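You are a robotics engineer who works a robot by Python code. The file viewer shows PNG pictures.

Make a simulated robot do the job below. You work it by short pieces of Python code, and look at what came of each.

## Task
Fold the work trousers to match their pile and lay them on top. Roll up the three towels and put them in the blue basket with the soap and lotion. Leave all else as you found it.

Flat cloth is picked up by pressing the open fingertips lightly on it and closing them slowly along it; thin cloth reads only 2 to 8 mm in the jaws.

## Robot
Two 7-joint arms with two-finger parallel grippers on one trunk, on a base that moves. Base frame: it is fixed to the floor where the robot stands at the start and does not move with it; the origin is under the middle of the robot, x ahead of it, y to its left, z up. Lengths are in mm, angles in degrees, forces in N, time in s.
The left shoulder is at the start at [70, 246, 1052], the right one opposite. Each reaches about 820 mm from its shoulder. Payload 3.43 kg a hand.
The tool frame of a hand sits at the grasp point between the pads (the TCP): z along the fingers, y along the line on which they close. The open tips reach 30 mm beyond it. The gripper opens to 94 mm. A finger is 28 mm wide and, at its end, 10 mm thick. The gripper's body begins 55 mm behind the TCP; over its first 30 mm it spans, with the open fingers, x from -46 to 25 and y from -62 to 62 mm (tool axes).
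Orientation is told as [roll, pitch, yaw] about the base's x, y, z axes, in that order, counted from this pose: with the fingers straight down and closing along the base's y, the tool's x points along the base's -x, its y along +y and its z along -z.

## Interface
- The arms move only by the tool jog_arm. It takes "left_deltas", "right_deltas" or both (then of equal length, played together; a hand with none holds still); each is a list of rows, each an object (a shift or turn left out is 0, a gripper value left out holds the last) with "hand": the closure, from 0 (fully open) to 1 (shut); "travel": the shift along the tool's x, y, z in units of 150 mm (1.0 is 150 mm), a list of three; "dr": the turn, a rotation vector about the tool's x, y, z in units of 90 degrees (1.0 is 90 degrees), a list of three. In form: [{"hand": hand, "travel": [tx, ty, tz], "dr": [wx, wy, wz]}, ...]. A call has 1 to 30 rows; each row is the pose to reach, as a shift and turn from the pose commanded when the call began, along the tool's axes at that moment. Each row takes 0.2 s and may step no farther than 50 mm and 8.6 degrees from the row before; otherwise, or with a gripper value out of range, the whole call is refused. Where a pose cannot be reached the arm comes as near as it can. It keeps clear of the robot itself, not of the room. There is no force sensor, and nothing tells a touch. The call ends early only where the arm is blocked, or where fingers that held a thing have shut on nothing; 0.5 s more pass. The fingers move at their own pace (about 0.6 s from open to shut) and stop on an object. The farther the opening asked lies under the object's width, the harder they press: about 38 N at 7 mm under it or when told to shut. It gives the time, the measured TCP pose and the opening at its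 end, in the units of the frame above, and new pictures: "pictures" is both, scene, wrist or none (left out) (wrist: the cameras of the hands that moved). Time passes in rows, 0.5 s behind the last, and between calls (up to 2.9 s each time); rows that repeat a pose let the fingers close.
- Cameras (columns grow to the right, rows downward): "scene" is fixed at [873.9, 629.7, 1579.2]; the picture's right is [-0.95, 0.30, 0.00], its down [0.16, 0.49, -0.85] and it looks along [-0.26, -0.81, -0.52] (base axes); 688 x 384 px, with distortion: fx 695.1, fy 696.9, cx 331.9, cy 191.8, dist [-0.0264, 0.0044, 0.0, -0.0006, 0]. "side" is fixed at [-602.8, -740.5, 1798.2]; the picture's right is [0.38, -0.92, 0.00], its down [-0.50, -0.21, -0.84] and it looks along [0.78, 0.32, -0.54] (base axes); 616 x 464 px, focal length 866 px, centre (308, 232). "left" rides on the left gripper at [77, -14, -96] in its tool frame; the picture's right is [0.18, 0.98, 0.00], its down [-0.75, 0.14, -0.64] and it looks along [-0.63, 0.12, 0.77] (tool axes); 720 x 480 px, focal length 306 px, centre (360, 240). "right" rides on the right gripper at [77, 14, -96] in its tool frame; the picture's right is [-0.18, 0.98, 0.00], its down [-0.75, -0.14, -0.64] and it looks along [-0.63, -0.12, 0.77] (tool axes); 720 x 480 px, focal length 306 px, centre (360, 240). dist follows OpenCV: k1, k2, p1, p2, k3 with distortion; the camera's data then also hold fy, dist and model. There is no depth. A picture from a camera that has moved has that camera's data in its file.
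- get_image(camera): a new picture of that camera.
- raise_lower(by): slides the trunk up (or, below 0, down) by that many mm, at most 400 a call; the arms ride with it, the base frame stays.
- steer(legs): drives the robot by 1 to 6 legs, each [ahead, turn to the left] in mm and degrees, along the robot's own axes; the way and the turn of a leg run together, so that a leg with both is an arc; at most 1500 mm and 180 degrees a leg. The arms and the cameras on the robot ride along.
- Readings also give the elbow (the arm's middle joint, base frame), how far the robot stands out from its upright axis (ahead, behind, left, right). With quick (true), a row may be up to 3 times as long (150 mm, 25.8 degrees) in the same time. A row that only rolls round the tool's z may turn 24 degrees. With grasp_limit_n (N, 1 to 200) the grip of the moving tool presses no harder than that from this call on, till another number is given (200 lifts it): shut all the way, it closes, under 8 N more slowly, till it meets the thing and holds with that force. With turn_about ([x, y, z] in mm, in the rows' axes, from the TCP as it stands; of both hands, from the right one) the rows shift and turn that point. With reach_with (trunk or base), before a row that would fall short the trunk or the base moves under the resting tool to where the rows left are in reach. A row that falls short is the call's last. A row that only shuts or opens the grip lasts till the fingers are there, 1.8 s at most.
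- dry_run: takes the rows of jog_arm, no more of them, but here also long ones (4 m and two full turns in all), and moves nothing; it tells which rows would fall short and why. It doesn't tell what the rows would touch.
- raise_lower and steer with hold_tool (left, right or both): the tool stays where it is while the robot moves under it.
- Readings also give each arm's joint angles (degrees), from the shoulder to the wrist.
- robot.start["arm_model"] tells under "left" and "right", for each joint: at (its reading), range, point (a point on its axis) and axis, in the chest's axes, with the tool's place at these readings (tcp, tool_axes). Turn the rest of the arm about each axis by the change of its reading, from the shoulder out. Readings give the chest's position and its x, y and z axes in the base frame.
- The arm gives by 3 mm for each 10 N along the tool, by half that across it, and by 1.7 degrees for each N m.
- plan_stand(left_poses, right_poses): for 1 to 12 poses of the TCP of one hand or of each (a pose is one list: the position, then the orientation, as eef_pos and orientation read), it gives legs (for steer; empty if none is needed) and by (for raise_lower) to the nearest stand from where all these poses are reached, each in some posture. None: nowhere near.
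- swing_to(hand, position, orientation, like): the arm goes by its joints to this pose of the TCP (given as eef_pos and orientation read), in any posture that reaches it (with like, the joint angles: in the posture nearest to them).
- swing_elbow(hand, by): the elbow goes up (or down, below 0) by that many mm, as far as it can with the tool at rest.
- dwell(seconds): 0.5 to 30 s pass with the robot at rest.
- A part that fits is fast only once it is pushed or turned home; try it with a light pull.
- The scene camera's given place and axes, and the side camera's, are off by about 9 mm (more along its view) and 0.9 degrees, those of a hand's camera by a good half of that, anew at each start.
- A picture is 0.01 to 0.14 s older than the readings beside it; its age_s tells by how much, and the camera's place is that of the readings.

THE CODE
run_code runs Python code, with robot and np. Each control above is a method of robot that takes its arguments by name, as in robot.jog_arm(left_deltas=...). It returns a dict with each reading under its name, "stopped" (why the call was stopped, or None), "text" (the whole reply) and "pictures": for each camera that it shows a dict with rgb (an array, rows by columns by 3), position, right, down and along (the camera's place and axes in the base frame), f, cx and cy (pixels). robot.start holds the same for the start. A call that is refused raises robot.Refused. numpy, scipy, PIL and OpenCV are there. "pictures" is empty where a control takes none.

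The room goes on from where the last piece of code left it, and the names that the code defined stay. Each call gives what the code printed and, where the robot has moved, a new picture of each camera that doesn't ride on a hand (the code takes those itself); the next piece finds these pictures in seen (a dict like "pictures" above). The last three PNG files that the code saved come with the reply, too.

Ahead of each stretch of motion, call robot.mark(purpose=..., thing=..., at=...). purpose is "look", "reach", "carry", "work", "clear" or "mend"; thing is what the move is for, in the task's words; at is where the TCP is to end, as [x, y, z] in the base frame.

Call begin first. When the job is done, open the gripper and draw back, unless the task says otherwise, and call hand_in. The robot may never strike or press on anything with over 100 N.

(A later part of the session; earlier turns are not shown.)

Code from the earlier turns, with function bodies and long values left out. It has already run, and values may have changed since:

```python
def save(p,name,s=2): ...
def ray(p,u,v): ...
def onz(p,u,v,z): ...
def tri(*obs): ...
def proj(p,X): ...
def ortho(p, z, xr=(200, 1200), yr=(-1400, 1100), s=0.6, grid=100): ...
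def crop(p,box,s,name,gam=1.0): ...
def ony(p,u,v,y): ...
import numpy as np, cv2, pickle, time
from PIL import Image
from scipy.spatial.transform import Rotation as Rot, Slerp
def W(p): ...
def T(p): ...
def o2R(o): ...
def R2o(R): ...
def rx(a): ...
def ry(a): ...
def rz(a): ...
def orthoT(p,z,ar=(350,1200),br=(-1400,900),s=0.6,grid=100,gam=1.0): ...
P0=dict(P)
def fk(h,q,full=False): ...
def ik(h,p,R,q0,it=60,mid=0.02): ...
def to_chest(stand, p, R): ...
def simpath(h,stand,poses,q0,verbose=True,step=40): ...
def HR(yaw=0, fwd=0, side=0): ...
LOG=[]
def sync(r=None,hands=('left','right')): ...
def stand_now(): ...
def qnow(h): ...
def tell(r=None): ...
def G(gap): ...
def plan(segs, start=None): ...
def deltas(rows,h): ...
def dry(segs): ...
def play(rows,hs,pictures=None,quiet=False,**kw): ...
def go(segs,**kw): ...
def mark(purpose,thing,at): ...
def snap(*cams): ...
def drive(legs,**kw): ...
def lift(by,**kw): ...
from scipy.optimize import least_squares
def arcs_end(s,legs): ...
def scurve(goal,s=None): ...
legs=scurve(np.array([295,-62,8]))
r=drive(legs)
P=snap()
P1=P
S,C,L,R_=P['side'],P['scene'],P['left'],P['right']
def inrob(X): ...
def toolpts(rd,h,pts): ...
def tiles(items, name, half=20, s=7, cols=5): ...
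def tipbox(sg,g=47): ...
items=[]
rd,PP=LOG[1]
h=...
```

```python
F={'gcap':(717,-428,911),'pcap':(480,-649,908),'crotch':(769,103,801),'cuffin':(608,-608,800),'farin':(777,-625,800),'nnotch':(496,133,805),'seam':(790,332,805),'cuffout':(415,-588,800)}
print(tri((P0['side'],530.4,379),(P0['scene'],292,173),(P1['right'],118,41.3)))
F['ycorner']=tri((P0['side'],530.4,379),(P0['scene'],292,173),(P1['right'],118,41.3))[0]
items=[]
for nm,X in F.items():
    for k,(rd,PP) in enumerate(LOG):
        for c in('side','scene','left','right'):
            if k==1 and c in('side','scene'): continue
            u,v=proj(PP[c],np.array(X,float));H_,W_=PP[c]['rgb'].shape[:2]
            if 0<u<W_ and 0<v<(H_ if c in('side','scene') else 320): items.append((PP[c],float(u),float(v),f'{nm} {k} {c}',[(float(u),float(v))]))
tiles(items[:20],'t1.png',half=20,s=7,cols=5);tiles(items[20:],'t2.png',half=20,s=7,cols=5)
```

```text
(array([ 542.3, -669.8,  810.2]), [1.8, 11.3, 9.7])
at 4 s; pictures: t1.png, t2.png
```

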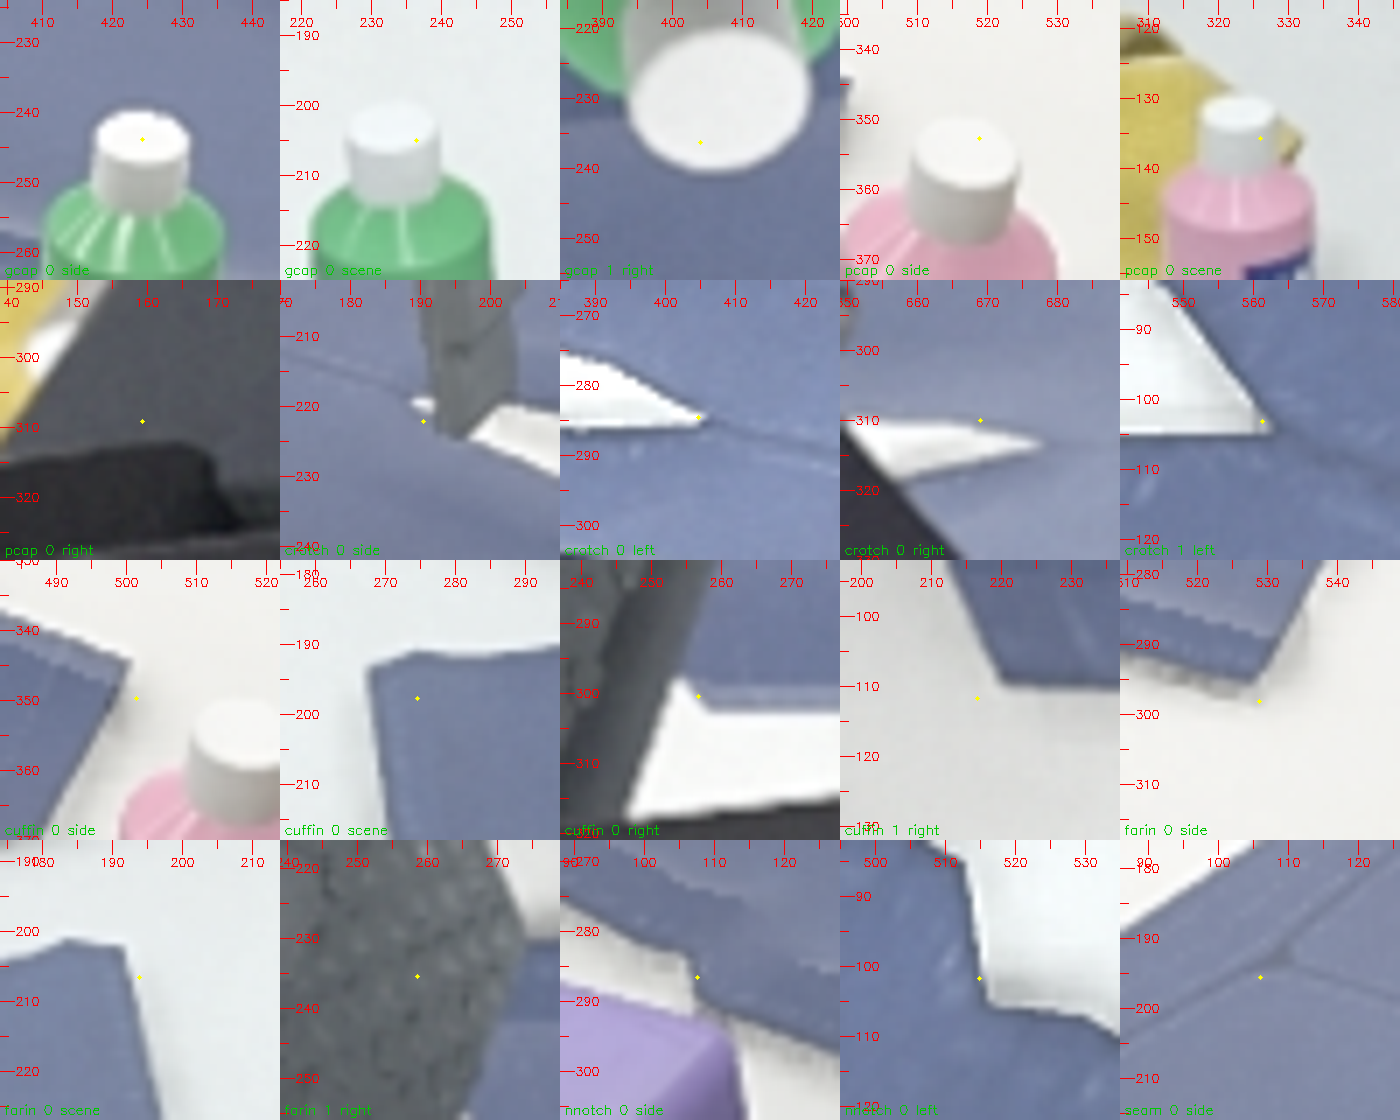

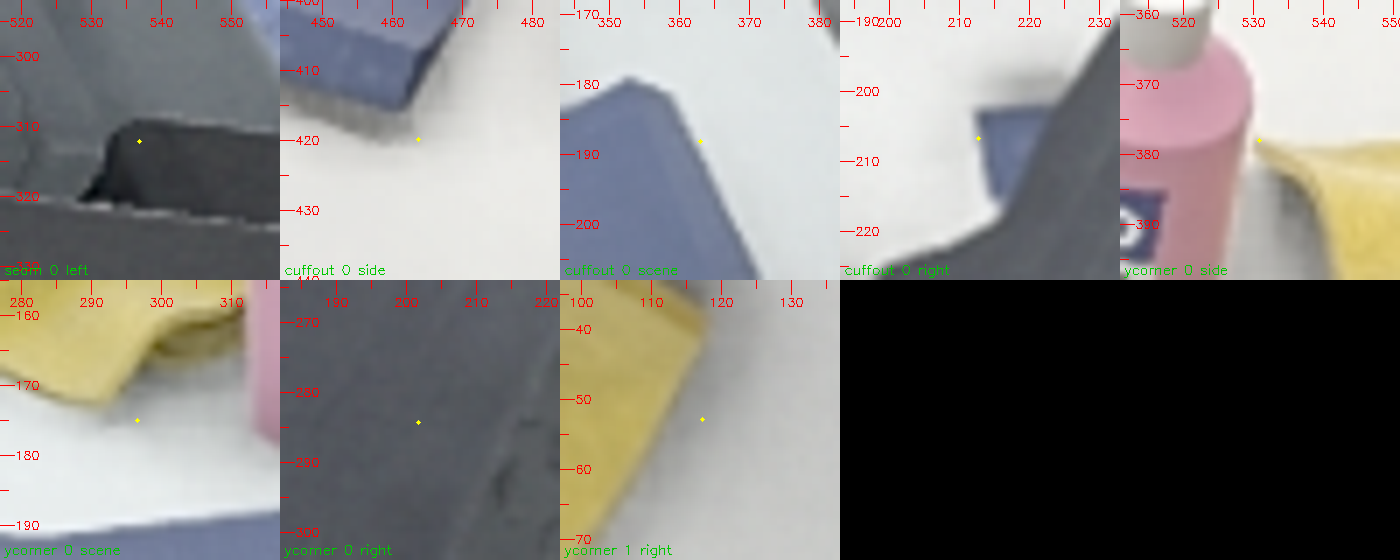

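```python
lib3=r'''
from scipy.optimize import least_squares
CAMS=['side','scene','left','right'];CAL={c:np.zeros(6) for c in CAMS}
def fix(p,c,x=None):
    x=CAL[c] if x is None else x;p=p.get('raw',p)
    M=np.array([p['right'],p['down'],p['along']]).T
    U,_,Vt=np.linalg.svd(M);M=U@Vt
    M2=M@Rot.from_rotvec(np.radians(x[3:])).as_matrix()
    return dict(p,position=np.array(p['position'])+M@x[:3],right=M2[:,0],down=M2[:,1],along=M2[:,2],raw=p)
def pic(k,c): return fix(LOG[k][1][c],c)
def look(*cams):
    snap(*cams);return {c:pic(-1,c) for c in LOG[-1][1]}
def ba(verbose=True):
    names=list(OBS);X0=[tri(*[(pic(k,c),u,v) for k,c,u,v in OBS[n]])[0] for n in names]
    def res(x,show=False):
        cal={c:x[6*i:6*i+6] for i,c in enumerate(CAMS)};r=[];cache={}
        def pp(k,c):
            if (k,c) not in cache: cache[k,c]=fix(LOG[k][1][c],c,cal[c])
            return cache[k,c]
        for c in CAMS: r+=list(cal[c]/(np.array([6,6,9,.55,.55,.55]) if c in('side','scene') else np.array([3,3,3,.35,.35,.35])))
        for j,n in enumerate(names):
            X=x[24+3*j:27+3*j];e=[]
            for k,c,u,v in OBS[n]:
                a,b=proj(pp(k,c),X);e+=[(a-u)/.7,(b-v)/.7]
            if n in ZFIX: r.append((X[2]-ZFIX[n])/1.0)
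            r+=e
            if show: print(n,T(X).round(1),(np.array(e)*.7).round(1))
        for k,c,X,u,v,sg in KNOWN:
            a,b=proj(pp(k,c),X);r+=[(a-u)/sg,(b-v)/sg]
            if show and np.hypot(a-u,b-v)>1.5: print('known',k,c,round(float(a-u),1),round(float(b-v),1))
        return np.array(r,float)
    s=least_squares(res,np.r_[np.concatenate([CAL[c] for c in CAMS]),np.ravel(X0)],loss='soft_l1',f_scale=2)
    for i,c in enumerate(CAMS): CAL[c]=s.x[6*i:6*i+6]
    if verbose:
        res(s.x,True)
        for c in CAMS: print(c,CAL[c].round(2))
'''
exec(lib3);open('/workdir/lib.py','a').write(lib3)
OBS={'gcap':[(0,'side',424.3,243.5),(0,'scene',233,203.3),(1,'right',406.7,230.2)],
'pcap':[(0,'side',516.7,354.5),(0,'scene',323,132.3)],
'crotch':[(0,'side',188.3,219.3),(0,'left',406.3,285),(0,'right',678.5,313.5),(1,'left',563.5,105)],
'cuffin':[(0,'side',501,344.5),(0,'scene',267.3,193.3),(0,'right',257.5,302.5),(1,'right',220,109.7)],
'farin':[(0,'side',528.3,295.3),(0,'scene',191.7,202.3)],
'farout':[(0,'side',557,242.7),(0,'scene',91.7,212.5)],
'nnotch':[(0,'side',106.2,283),(0,'left',516,105)],
'cuffout':[(0,'side',461.5,415.7),(0,'scene',358.5,182),(0,'right',212.3,202.8)],
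'ycorner':[(0,'side',530,378.7),(0,'scene',292,173),(1,'right',118,40)]}
ZFIX={};KNOWN=[]
for k,c,h,sg,du,dv in [(0,'side','left',-1,1.6,-2.4),(0,'side','left',1,.9,-2.2),(0,'side','right',1,1.8,-1.7),(1,'side','left',-1,1.6,-2.8),(1,'side','left',1,.9,-3),(1,'side','right',-1,2.6,-2.7),(1,'side','right',1,1.9,-2.3),(0,'scene','left',-1,-8.7,-6.1),(0,'scene','left',1,-8.8,-7.3),(1,'scene','left',1,-4.3,-5)]:
    X=toolpts(LOG[k][0],h,[(0,sg*52,30)])[0];u,v=proj(LOG[k][1][c],X);KNOWN.append((k,c,X,u+du,v+dv,0.7))
for h,pts in [('left',[((14,-47,30),253.7,150.5),((-14,-47,30),256,203),((14,47,30),459,186.3),((-14,47,30),439.2,230.5)]),('right',[((14,-47,30),253.7,183),((-14,-47,30),274.5,230),((14,47,30),467.5,147),((-14,47,30),465.5,199.5)])]:
    for X,u,v in pts: KNOWN.append((1,h,toolpts(LOG[1][0],h,[X])[0],u,v,1.5))
ba()
Image.fromarray(np.vstack([orthoT(pic(0,'side'),805,br=(-900,700),s=.8),orthoT(pic(1,'right'),805,br=(-900,700),s=.8)])).save('o1.png')
```

```text
gcap [ 752.1 -350.1  908. ] [ 0.3  0.4 -0.  -0.2  0.3  0.1]
pcap [ 533.2 -591.8  907.6] [ 0.2 -0.2  0.2  0.2]
crotch [752.8 189.9 801.9] [ 0.1 -0.5  0.2 -0.1 -0.3 -0.1  0.1 -0. ]
cuffin [ 667.5 -536.3  804.6] [ 0.2 -0.1  0.3  0.2  0.8 -0.  -0.4  0.1]
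farin [ 828.4 -537.   804.9] [-0.2  0.2 -0.2 -0.2]
farout [1030.4 -538.1  806.9] [ 0.  -0.1  0.   0.1]
nnotch [480.1 190.4 806.1] [0.2 0.1 0.1 0. ]
cuffout [ 466.3 -535.7  807.3] [-0.1  0.5  0.3 -0.1  0.1  0.5]
ycorner [ 603.3 -606.4  807. ] [ 0.1 -0.2 -0.4  0.1  0.  -0.2]
known 1 right -0.2 -1.5
known 1 right -0.8 3.0
side [-2.39 -1.79  3.65 -0.23 -0.01  0.11]
scene [ -1.71  -0.64 -14.22  -0.36   0.73   0.54]
left [ 0.93  0.97 -0.89  0.06  0.43  0.04]
right [-0.79 -0.07  5.13  0.06 -0.11 -0.42]
at 4 s; pictures: o1.png
```

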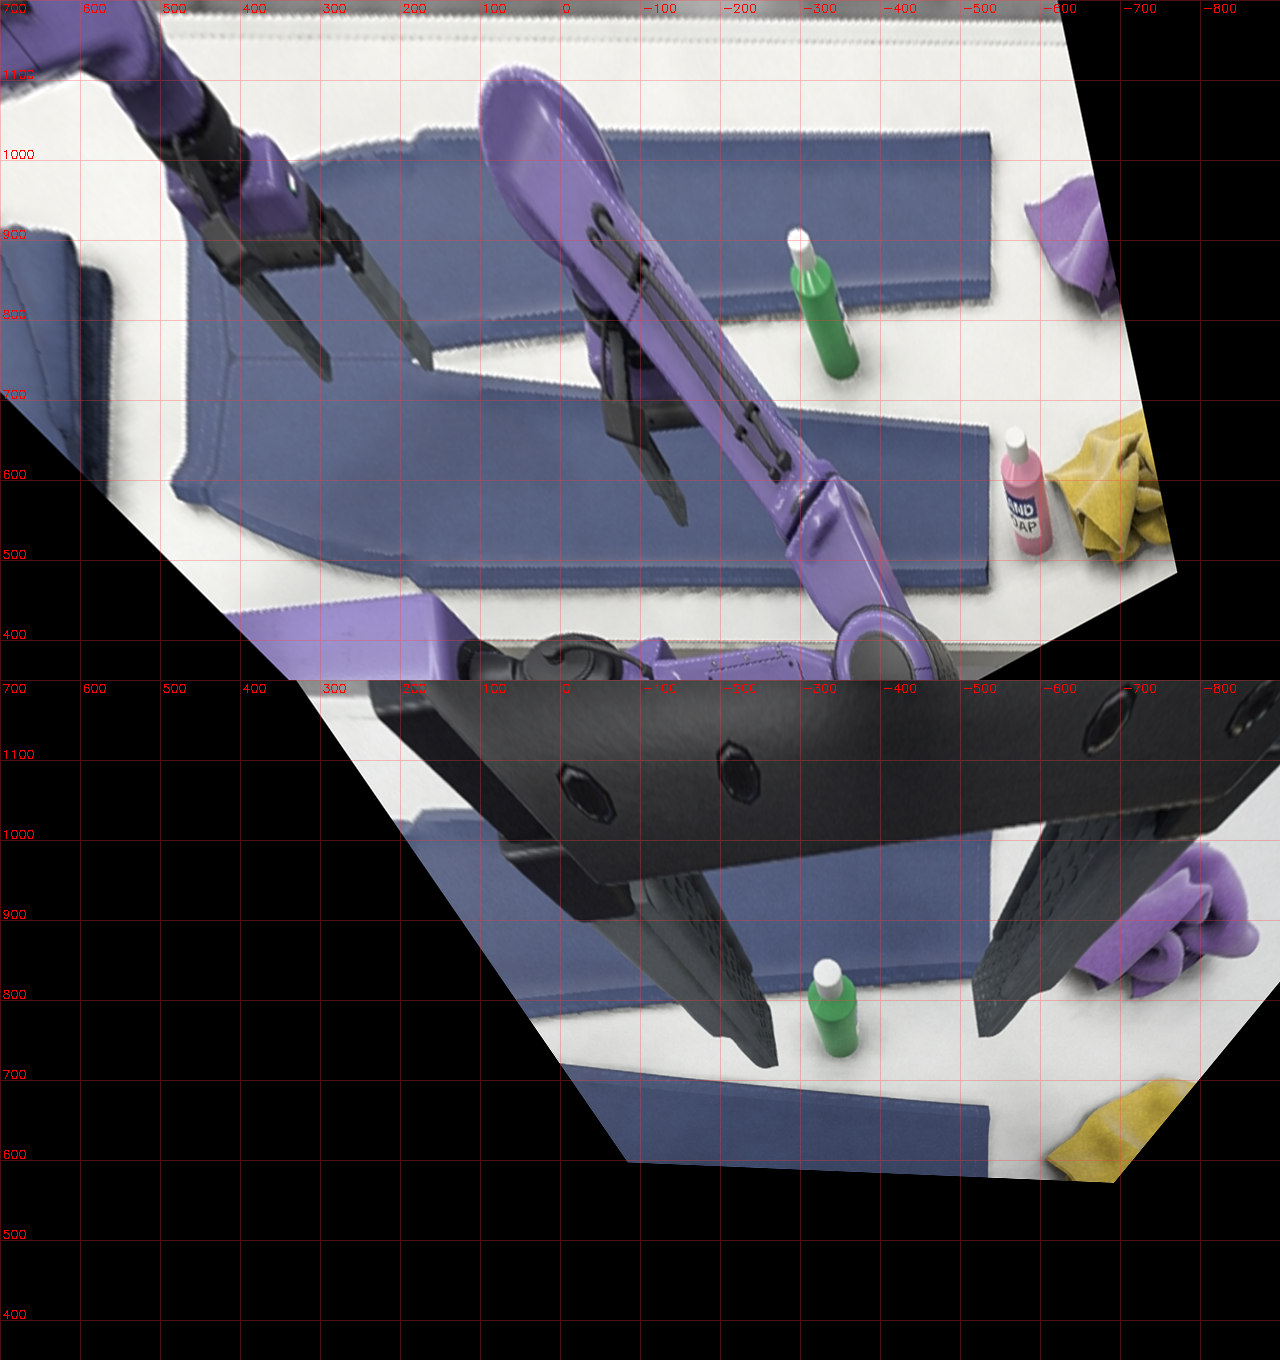

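```python
# table height from the bottles' base circles
for nm,ab,uv in [('g side',(752.1,-350.1),('side',296.7)),('p side',(533.2,-591.8),('side',414.6)),('g scene',(752.1,-350.1),('scene',257.4)),('p scene',(533.2,-591.8),('scene',179.4))]:
    t=np.linspace(0,6.283,60);o=[]
    for z in(790,795,800):
        u,v=proj(pic(0,uv[0]),W(np.c_[ab[0]+22*np.cos(t),ab[1]+22*np.sin(t),np.full(60,z)]));o.append(v.max().round(1))
    print(nm,o,uv[1],'width',(u.max()-u.min()).round(1))
segs=[dict(right=((752,-350,975),HR(90),75),left=((690,440,1100),HR(90,10),60))]
dry(segs)
simpath('left',stand_now(),[((690,440,1100),HR(90,10))],qnow('left'));simpath('right',stand_now(),[((752,-350,975),HR(90))],qnow('right'))
```

```text
g side [np.float64(302.0), np.float64(299.9), np.float64(297.8)] 296.7 width 23.1
p side [np.float64(419.3), np.float64(417.1), np.float64(414.8)] 414.6 width 27.7
g scene [np.float64(262.4), np.float64(260.3), np.float64(258.1)] 257.4 width 23.3
p scene [np.float64(184.4), np.float64(182.5), np.float64(180.6)] 179.4 width 19.6
every row is in reach
left [ 690  440 1100] worst 0.0 end 0.0 0.0 [ 170.   52.   22.   91.  -21. -120.  136.] elbow [ 359.  419. 1232.]
right [ 752 -350  975] worst 0.1 end 0.0 0.0 [ 103.   80.   95.  118.  -30. -133.    6.] elbow [ 511. -564. 1073.]
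at 4 s; pictures: scene, side
```

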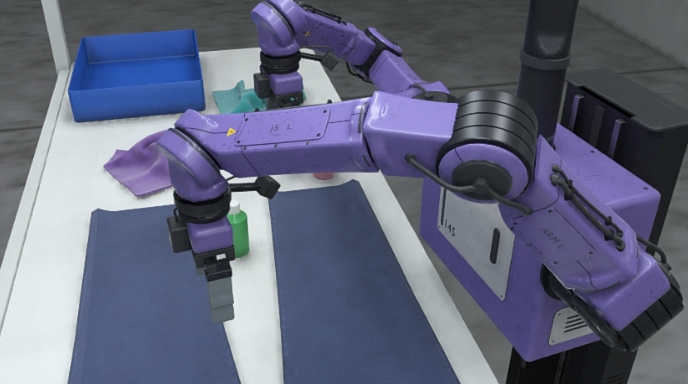

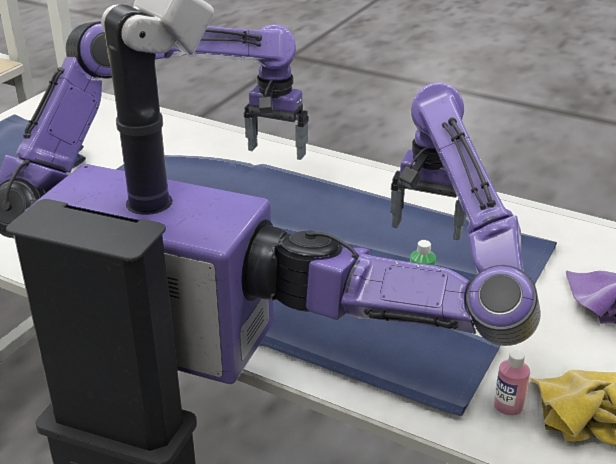

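```python
mark('reach','lotion bottle',(752,-350,975))
go([dict(right=((752,-350,975),HR(90),78),left=((700,440,1090),HR(90,12),94))])
P=look()
save(P['left'],'l.png',2);save(P['right'],'r.png',1.5)
Image.fromarray(orthoT(P['left'],840,ar=(350,1100),br=(400,1100),s=1.5,gam=0.8)).save('o1.png')
```

```text
t 7.6 stopped None stand [ 293.9  -62.9    8.  1052.7]
  left [ 699.3  439.9 1090.5] err [-0.7 -0.1  0.5] 0.3 z [ 0.    0.21 -0.98] y [-1.   -0.   -0.01] gap 94.1 q [170, 47, 17, 91, -23, -113, 131] el [ 364.  404. 1248.]
  right [ 751.5 -350.2  975.1] err [-0.5 -0.2  0.1] 0.2 z [ 0.  0. -1.] y [-1.  0.  0.] gap 78.1 q [78, 79, 123, 118, -28, -140, 12] el [ 517. -562. 1051.]
at 8 s; pictures: scene, side, l.png, r.png, o1.png
```

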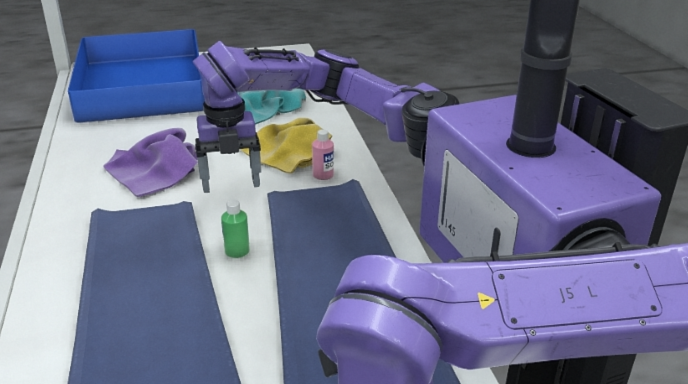

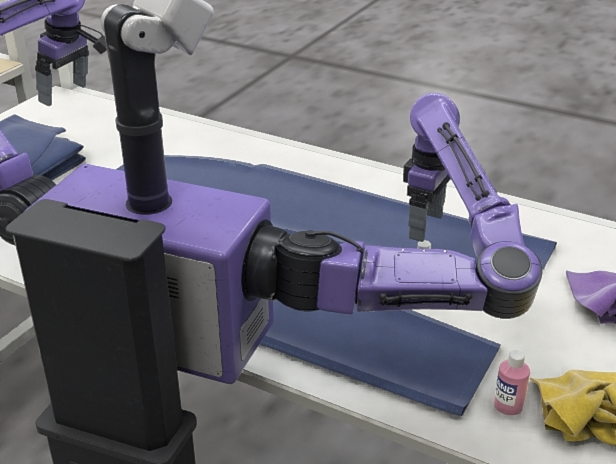

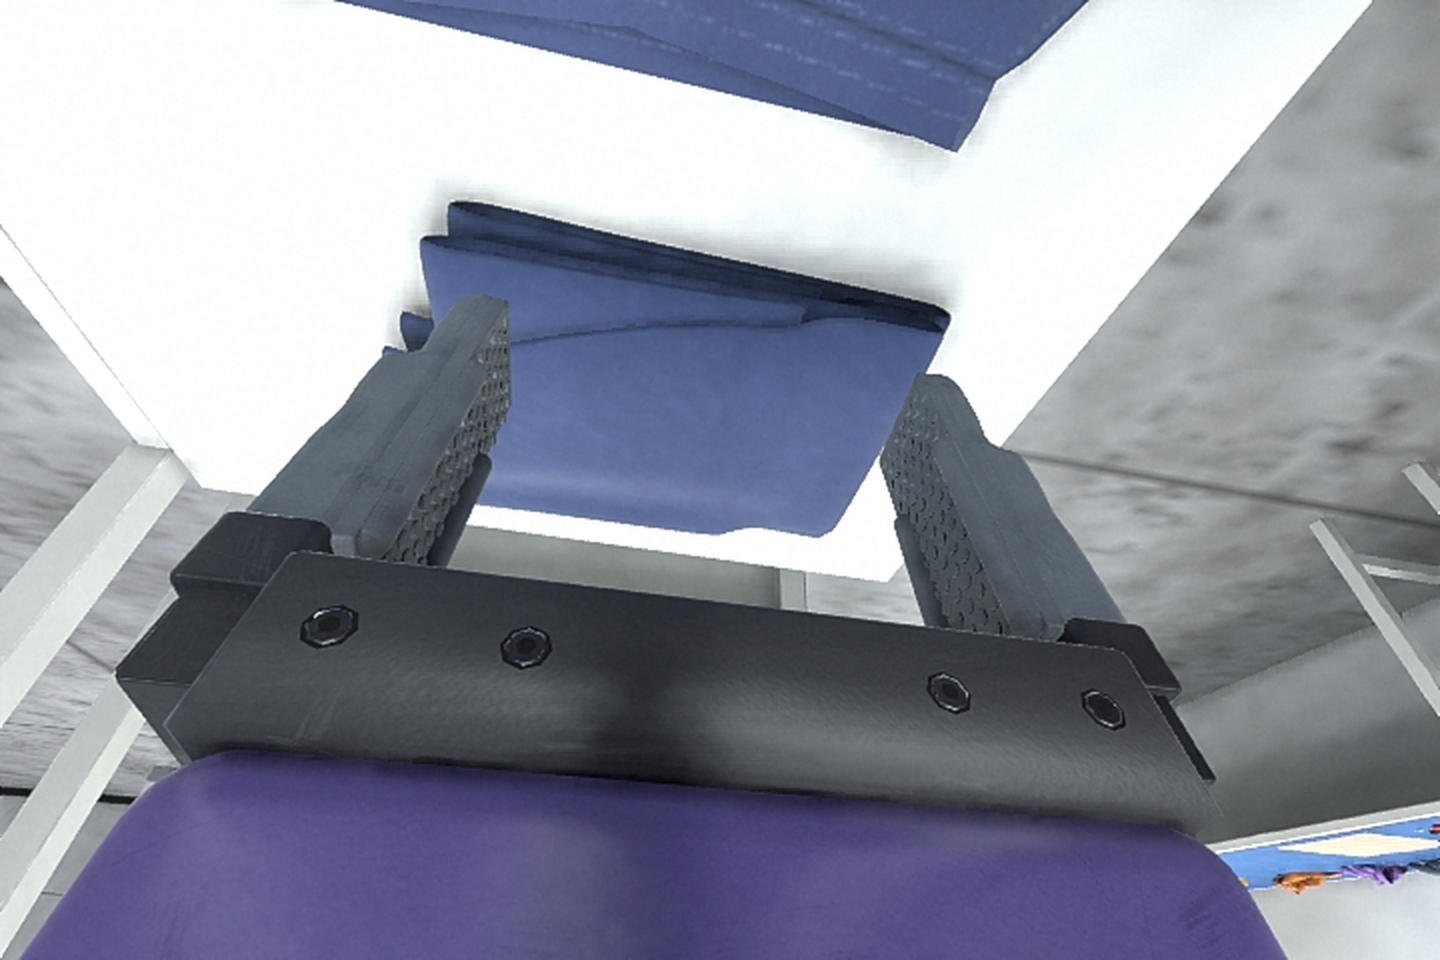

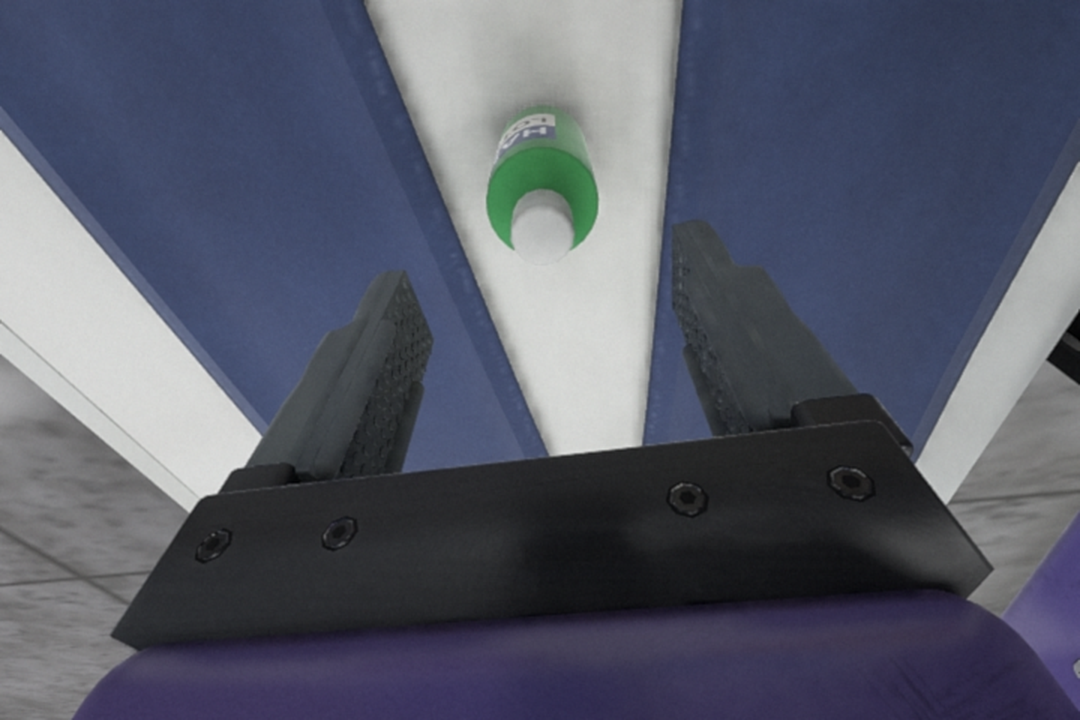

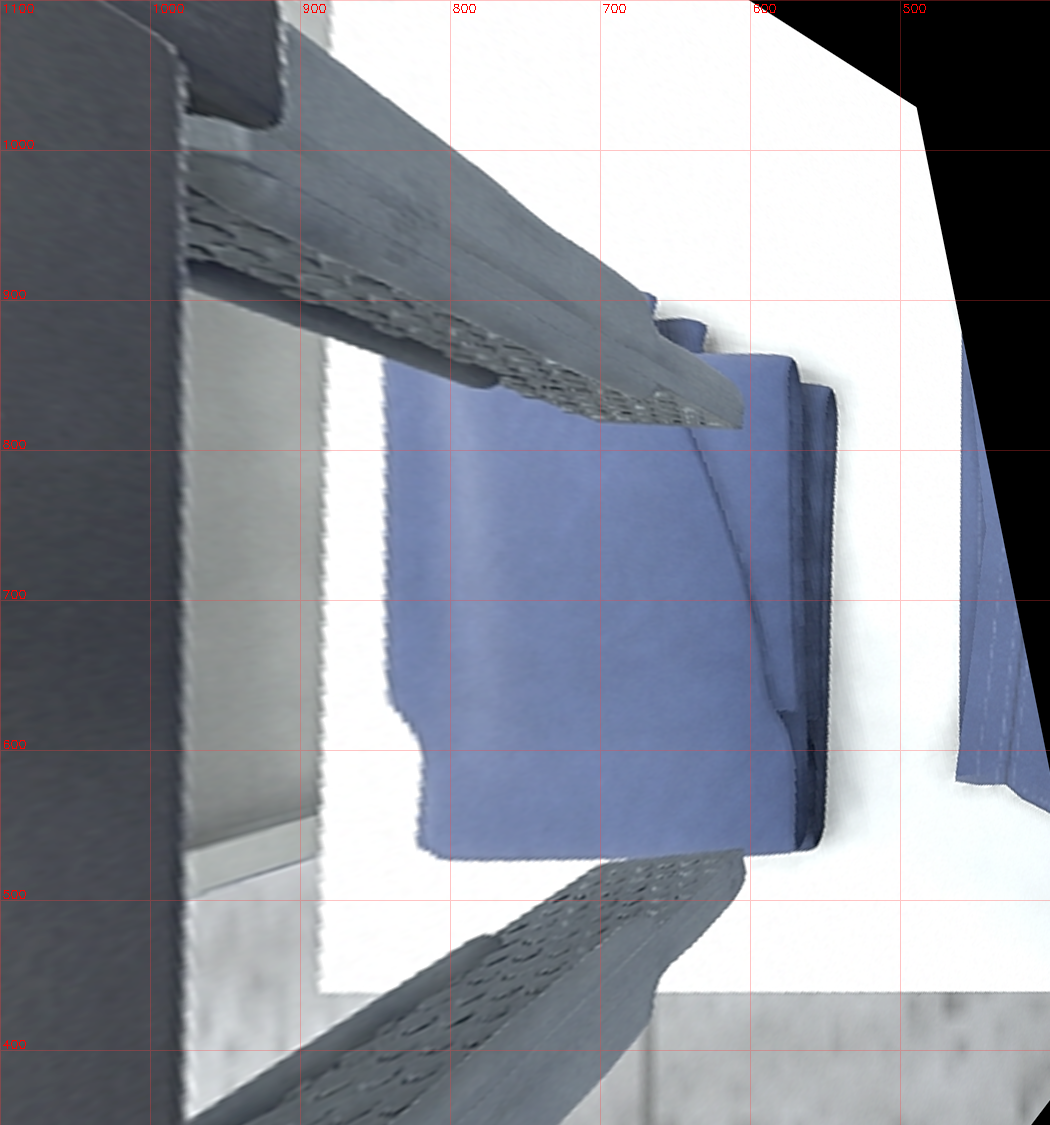

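```python
P2=P
crop(P['left'],(180,85,490,285),5,'c1.png',0.55)
crop(P['left'],(340,120,490,200),10,'c2.png',0.45)
crop(P['side'],(0,90,110,200),10,'c3.png',0.55)
print(T(onz(P['right'],543/1.5,235/1.5,908)))
```

```text
[ 752.49767072 -350.64395414  908.        ]
at 8 s; pictures: c1.png, c2.png, c3.png
```

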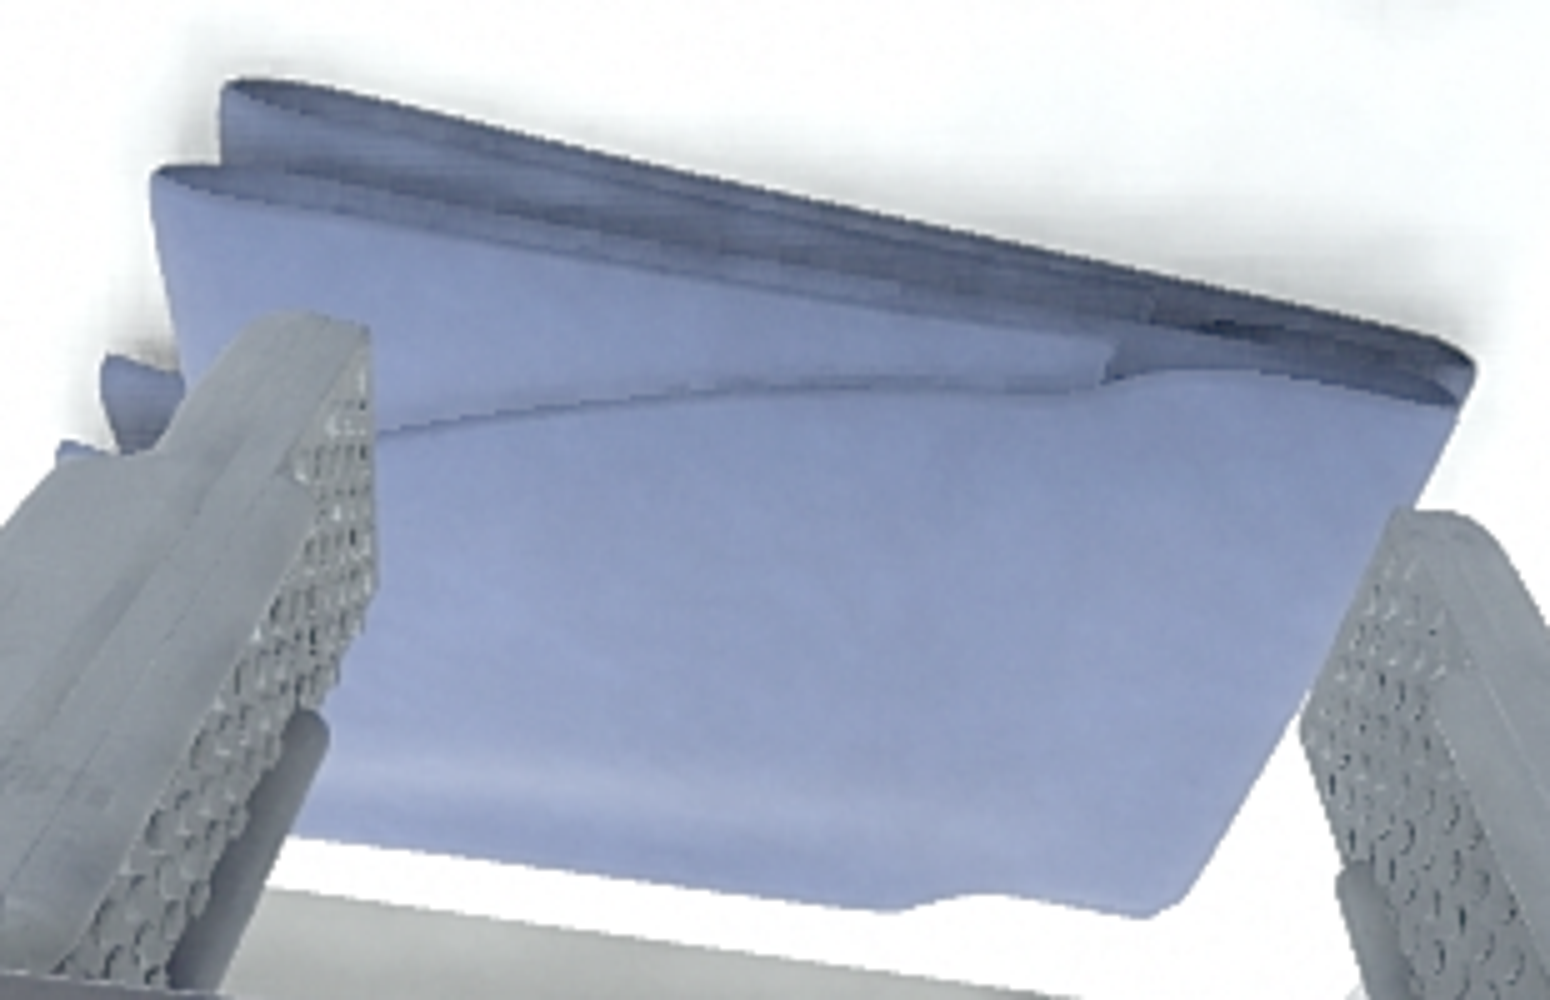

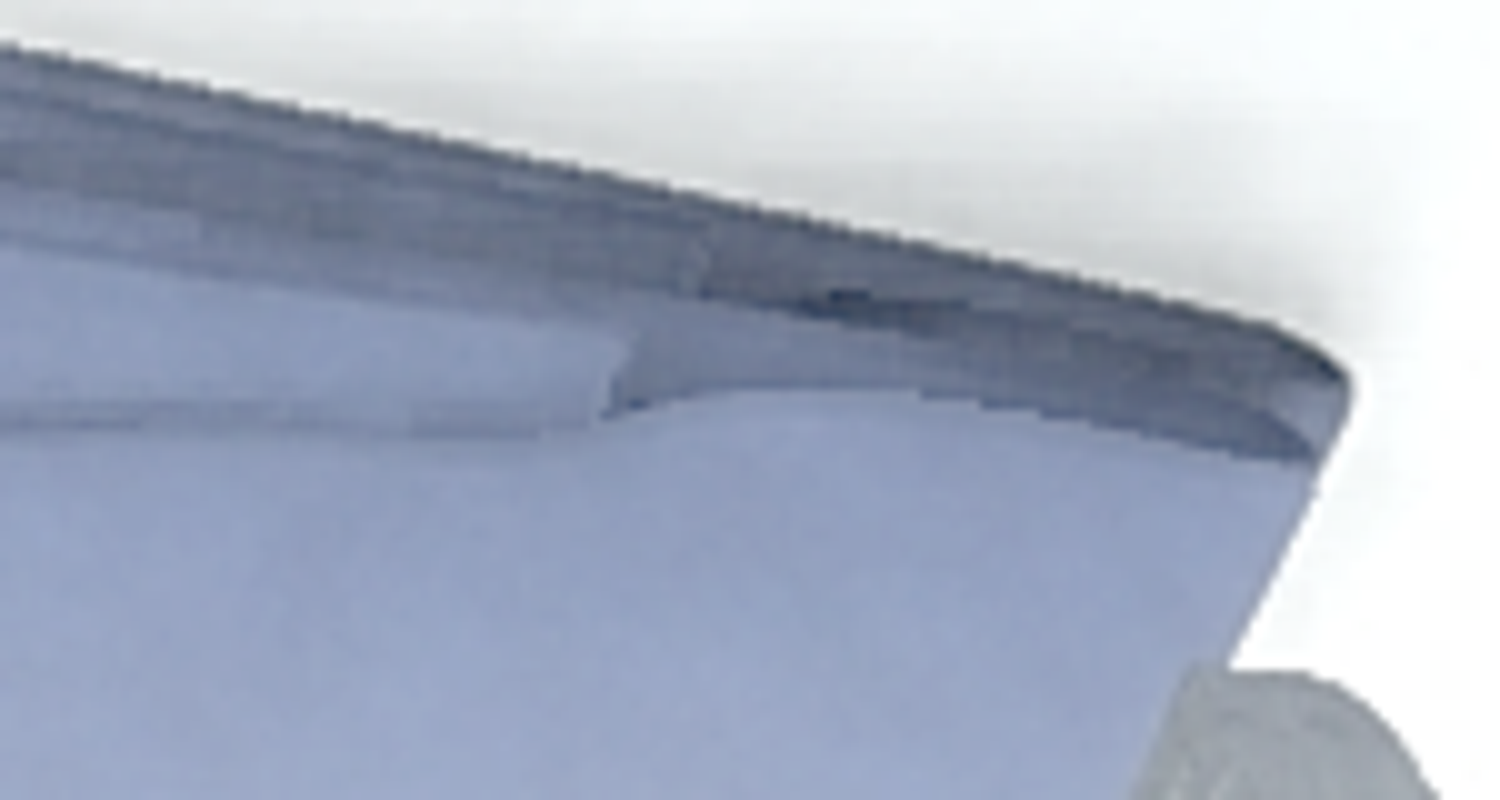

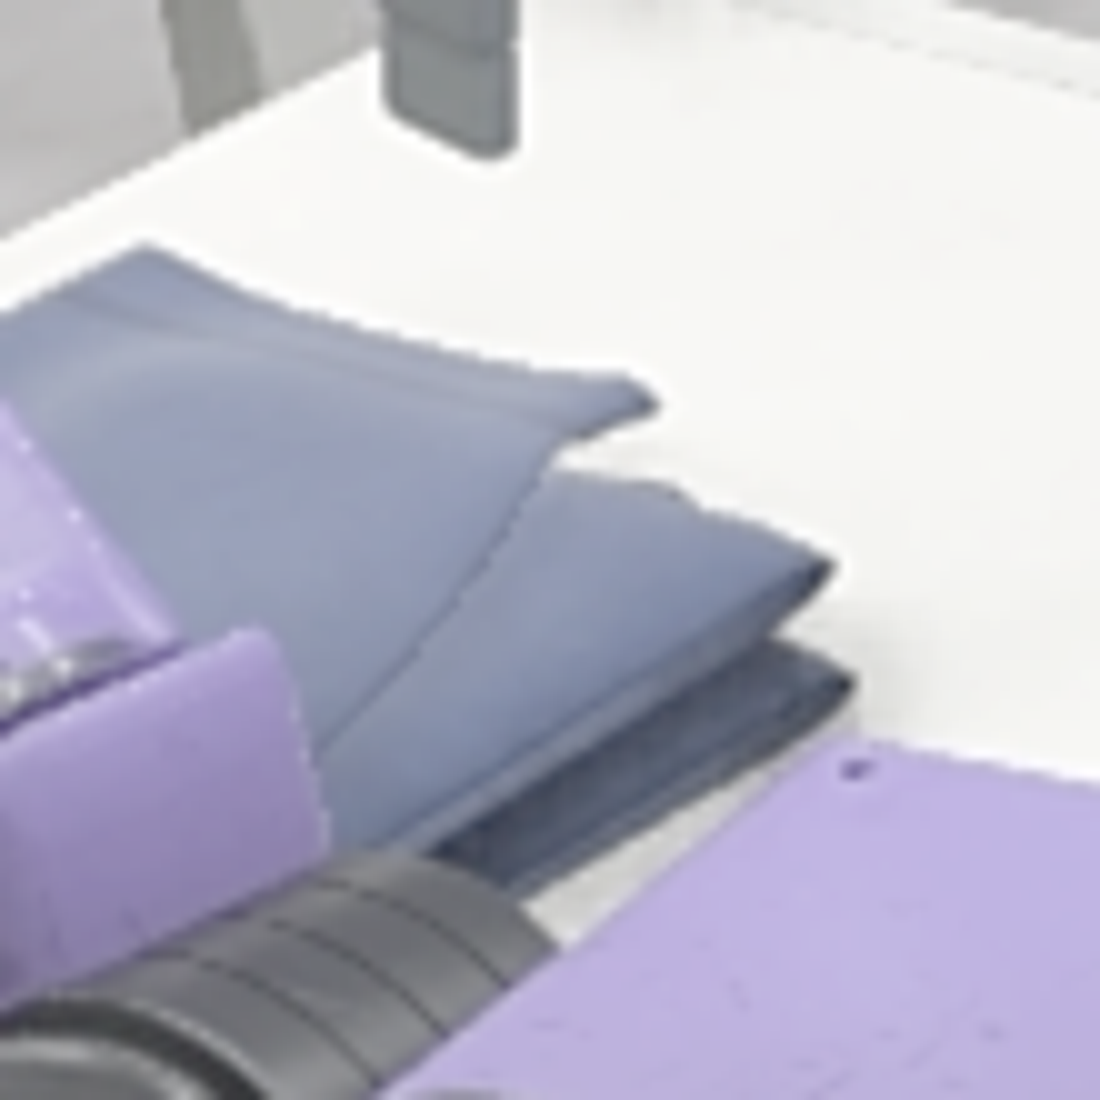

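```python
mark('reach','lotion bottle',(752.4,-350.4,868))
r=go([dict(right=((752.4,-350.4,868),None,72),v=40),dict(right=(None,None,0),n=1),dict(right=(None,None,0),n=3)],grasp_limit_n=12)
assert 40<r['right_finger_gap']<56
mark('carry','lotion bottle, out of the way of the trousers',(748,-640,868))
r=go([dict(right=((752,-360,895),None,None),v=25),dict(right=((748,-625,895),None,None),v=45),dict(right=((748,-640,880),None,None),v=20),dict(right=((748,-640,867.5),None,None),v=8)])
P=look('right','scene');save(P['right'],'r.png',1.5)
```

```text
t 11.1 stopped None stand [ 293.9  -62.8    8.  1052.7]
  left [ 699.4  439.8 1090.5] err [-0.6 -0.2  0.5] 0.3 z [ 0.    0.21 -0.98] y [-1.   -0.   -0.01] gap 94.1 q [170, 47, 17, 91, -23, -113, 131] el [ 364.  404. 1248.]
  right [ 751.8 -350.4  868.2] err [-0.6 -0.   0.2] 0.2 z [ 0.  0. -1.] y [-1.  0.  0.] gap 46.7 q [65, 83, 117, 122, -54, -114, -6] el [ 498. -570. 1039.]
t 13.9 stopped None stand [ 294.1  -63.     7.9 1052.3]
  left [ 699.6  439.6 1090.5] err [-0.4 -0.4  0.5] 0.3 z [ 0.    0.21 -0.98] y [-1. -0. -0.] gap 94.1 q [170, 47, 17, 91, -23, -113, 131] el [ 364.  404. 1247.]
  right [ 748.  -640.5  868.2] err [-0.  -0.5  0.7] 0.1 z [-0. -0. -1.] y [-1.  0. -0.] gap 46.7 q [66, 101, 110, 88, -52, -106, -61] el [ 417. -587. 1073.]
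at 14 s; pictures: scene, side, r.png
```

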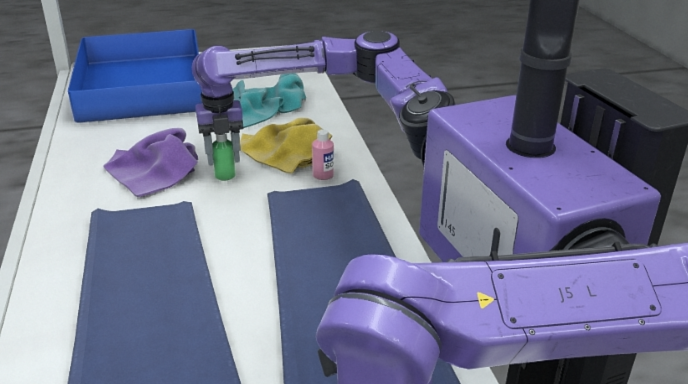

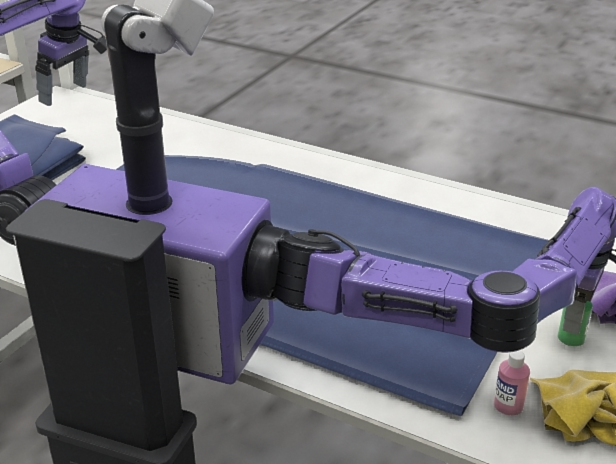

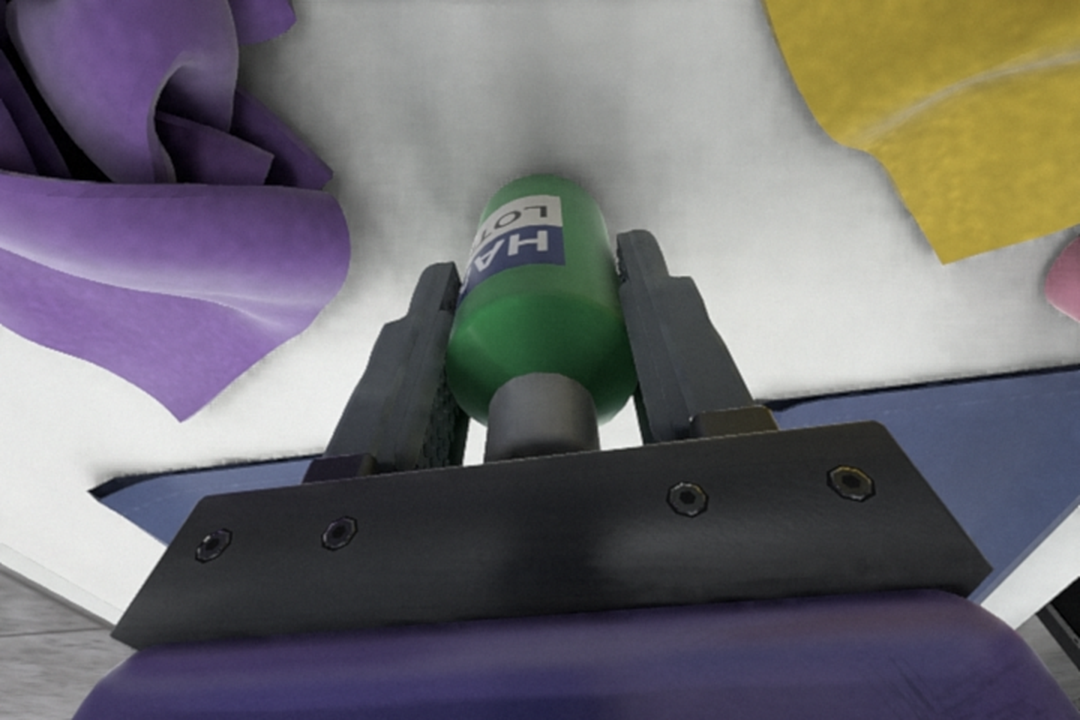

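```python
Image.fromarray(np.hstack([orthoT(pic(1,'left'),807,ar=(700,1100),br=(100,520),s=1.6,grid=50),orthoT(pic(1,'side'),807,ar=(700,1100),br=(100,520),s=1.6,grid=50)])).save('o1.png')
for st in [(372,-50,6,1052),(385,-45,5,1052)]:
    print(st)
    ok,qr=simpath('right',st,[((900,-520,950),HR(90)),((1007,-500,900),HR(90)),((1007,-500,830),HR(90)),((950,-500,950),HR(90)),((830,-500,1000),HR(90,0,10))],qnow('right'))
    ok,ql=simpath('left',st,[((920,400,900),HR(90)),((920,400,830),HR(90)),((880,400,940),HR(90)),((800,400,970),HR(90,0,10))],qnow('left'))
    st2=(st[0]-170,st[1]-17,st[2],1052)
    simpath('right',st2,[((660,-500,1000),HR(90,0,-10)),((560,-500,930),HR(90,0,-25)),((500,-500,860),HR(90,0,-40))],qr)
    simpath('left',st2,[((660,400,950),HR(90,0,-10)),((590,400,860),HR(90,0,-40))],ql)
print(HR(90,0,-40)[:,2])
```

```text
(372, -50, 6, 1052)
right [ 900 -520  950] worst 0.0 end 0.0 0.0 [  88.   80.  107.   86.  -43. -132.  -30.] elbow [ 577. -557. 1058.]
right [1007 -500  900] worst 0.0 end 0.0 0.0 [  90.   57.   97.   55.  -54. -118.  -46.] elbow [ 673. -493. 1057.]
right [1007 -500  830] worst 0.0 end 0.0 0.0 [  85.   57.   92.   55.  -58. -105.  -53.] elbow [ 672. -494. 1038.]
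right [ 950 -500  950] worst 0.0 end 0.0 0.0 [ 105.   69.   85.   74.  -44. -124.  -36.] elbow [ 621. -533. 1083.]
right [ 830 -500 1000] worst 0.1 end 0.0 0.0 [ 130.   83.   69.   94.  -10. -160.   -1.] elbow [ 550. -565. 1083.]
left [920 400 900] worst 0.0 end 0.0 0.0 [128.  40.  30.  71. -25. -86. 118.] elbow [ 595.  396. 1175.]
left [920 400 830] worst 0.0 end 0.0 0.0 [121.  39.  29.  71. -30. -75. 115.] elbow [ 610.  396. 1150.]
left [880 400 940] worst 0.0 end 0.0 0.0 [141.  43.  23.  82. -25. -88. 121.] elbow [ 553.  408. 1205.]
left [800 400 970] worst 0.0 end 0.0 0.0 [ 156.   45.   14.   93.  -17. -101.  128.] elbow [ 506.  414. 1230.]
right [ 660 -500 1000] worst 0.0 end 0.0 0.0 [ 126.   95.   79.  110.  -40. -132.  -20.] elbow [ 335. -593. 1050.]
right [ 560 -500  930] worst 0.0 end 0.0 0.0 [ 123.  132.   80.  140.  -62. -113.  -39.] elbow [ 183. -554.  955.]
right [ 500 -500  860] worst 46.3 end 33.7 4.2 [ 73. 147.  84. 144. -82. -37. -81.] elbow [ 100. -509. 1117.]
left [660 400 950] worst 0.0 end 0.0 0.0 [162.  58.  13. 101. -40. -80. 124.] elbow [ 298.  434. 1195.]
left [590 400 860] worst 0.2 end 0.1 0.0 [142. 126.  42. 132. -95. -80. 122.] elbow [144. 423. 919.]
(385, -45, 5, 1052)
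right [ 900 -520  950] worst 0.0 end 0.0 0.0 [  87.   80.  107.   87.  -43. -132.  -30.] elbow [ 577. -557. 1057.]
right [1007 -500  900] worst 0.0 end 0.0 0.0 [  90.   58.   97.   58.  -54. -118.  -45.] elbow [ 673. -498. 1056.]
right [1007 -500  830] worst 0.0 end 0.0 0.0 [  85.   58.   92.   58.  -58. -105.  -52.] elbow [ 672. -499. 1038.]
right [ 950 -500  950] worst 0.0 end 0.0 0.0 [ 104.   70.   85.   76.  -44. -124.  -35.] elbow [ 621. -535. 1081.]
right [ 830 -500 1000] worst 0.1 end 0.0 0.0 [ 130.   84.   69.   96.   -8. -162.    1.] elbow [ 551. -564. 1080.]
left [920 400 900] worst 0.0 end 0.0 0.0 [132.  43.  28.  77. -28. -85. 120.] elbow [ 597.  410. 1181.]
left [920 400 830] worst 0.0 end 0.0 0.0 [125.  43.  27.  77. -33. -74. 117.] elbow [ 613.  410. 1156.]
left [880 400 940] worst 0.0 end 0.0 0.0 [146.  47.  21.  87. -27. -88. 124.] elbow [ 554.  422. 1206.]
left [800 400 970] worst 0.0 end 0.0 0.0 [ 161.   48.   11.   98.  -19. -102.  130.] elbow [ 506.  426. 1228.]
right [ 660 -500 1000] worst 0.0 end 0.0 0.0 [ 125.   96.   79.  112.  -39. -132.  -20.] elbow [ 335. -591. 1048.]
right [ 560 -500  930] worst 0.0 end 0.0 0.0 [ 123.  133.   81.  141.  -61. -113.  -40.] elbow [ 183. -545.  952.]
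right [ 500 -500  860] worst 46.4 end 39.2 2.4 [ 62. 147.  86. 144. -83. -26. -84.] elbow [ 121. -500. 1155.]
left [660 400 950] worst 0.0 end 0.0 0.0 [169.  62.   9. 105. -42. -83. 127.] elbow [ 298.  446. 1185.]
left [590 400 860] worst 0.1 end 0.1 0.0 [169.  24. -38. 135. 112. -22. -58.] elbow [ 322.  330. 1300.]
[ 6.42787610e-01 -1.42727521e-16 -7.66044443e-01]
at 14 s; pictures: o1.png
```

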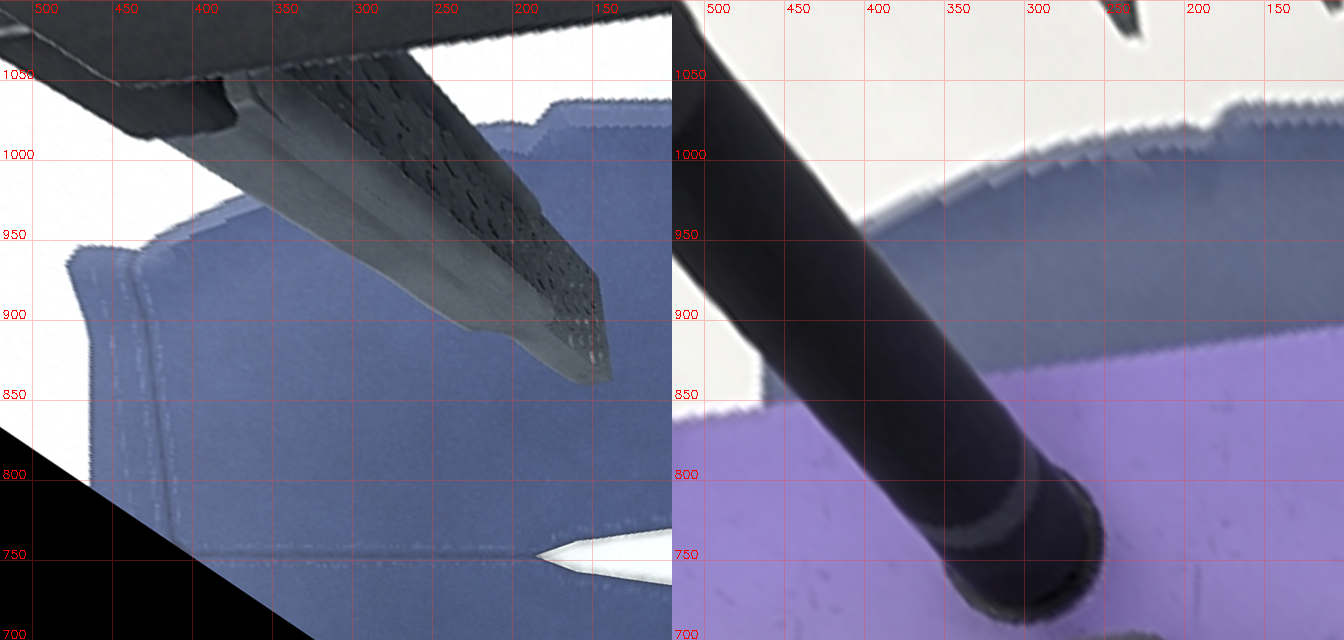

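```python
mark('clear','lotion bottle',(748,-640,955))
go([dict(right=(None,None,72),n=2),dict(right=((750,-638,955),None,72),v=45)],quiet=True,grasp_limit_n=200)
mark('reach','work trousers: far cuff and far hip',(1006,-495,890))
go([dict(right=((850,-560,955),HR(90),60),left=((790,405,1000),HR(95,6),75)),dict(right=((942,-504,890),HR(90),56),left=((870,367,890),HR(105),56))],quiet=True,grasp_limit_n=200)
drive([[65,0]])
P=look()
Image.fromarray(np.hstack([P['left']['rgb'],P['right']['rgb']])).save('w.png')
Image.fromarray(np.hstack([orthoT(P['left'],807,ar=(800,1100),br=(250,550),s=2.2,grid=50),orthoT(P['right'],807,ar=(800,1100),br=(-620,-320),s=2.2,grid=50)])).save('o1.png')
```

```text
t 19.6 stopped None stand [ 358.9  -54.     7.9 1052.5]
  left [934.5 375.7 889.7] err [0. 0. 0.] 0.0 z [ 0. -0. -1.] y [-0.97 -0.26  0.  ] gap 56.0 q [121, 29, 30, 61, -18, -85, 130] el [ 609.  360. 1165.]
  right [1005.8 -495.   889.5] err [0. 0. 0.] 0.0 z [ 0.  0. -1.] y [-1.  0.  0.] gap 56.8 q [79, 56, 116, 54, -62, -124, -43] el [ 673. -486. 1030.]
at 20 s; pictures: scene, side, w.png, o1.png
```

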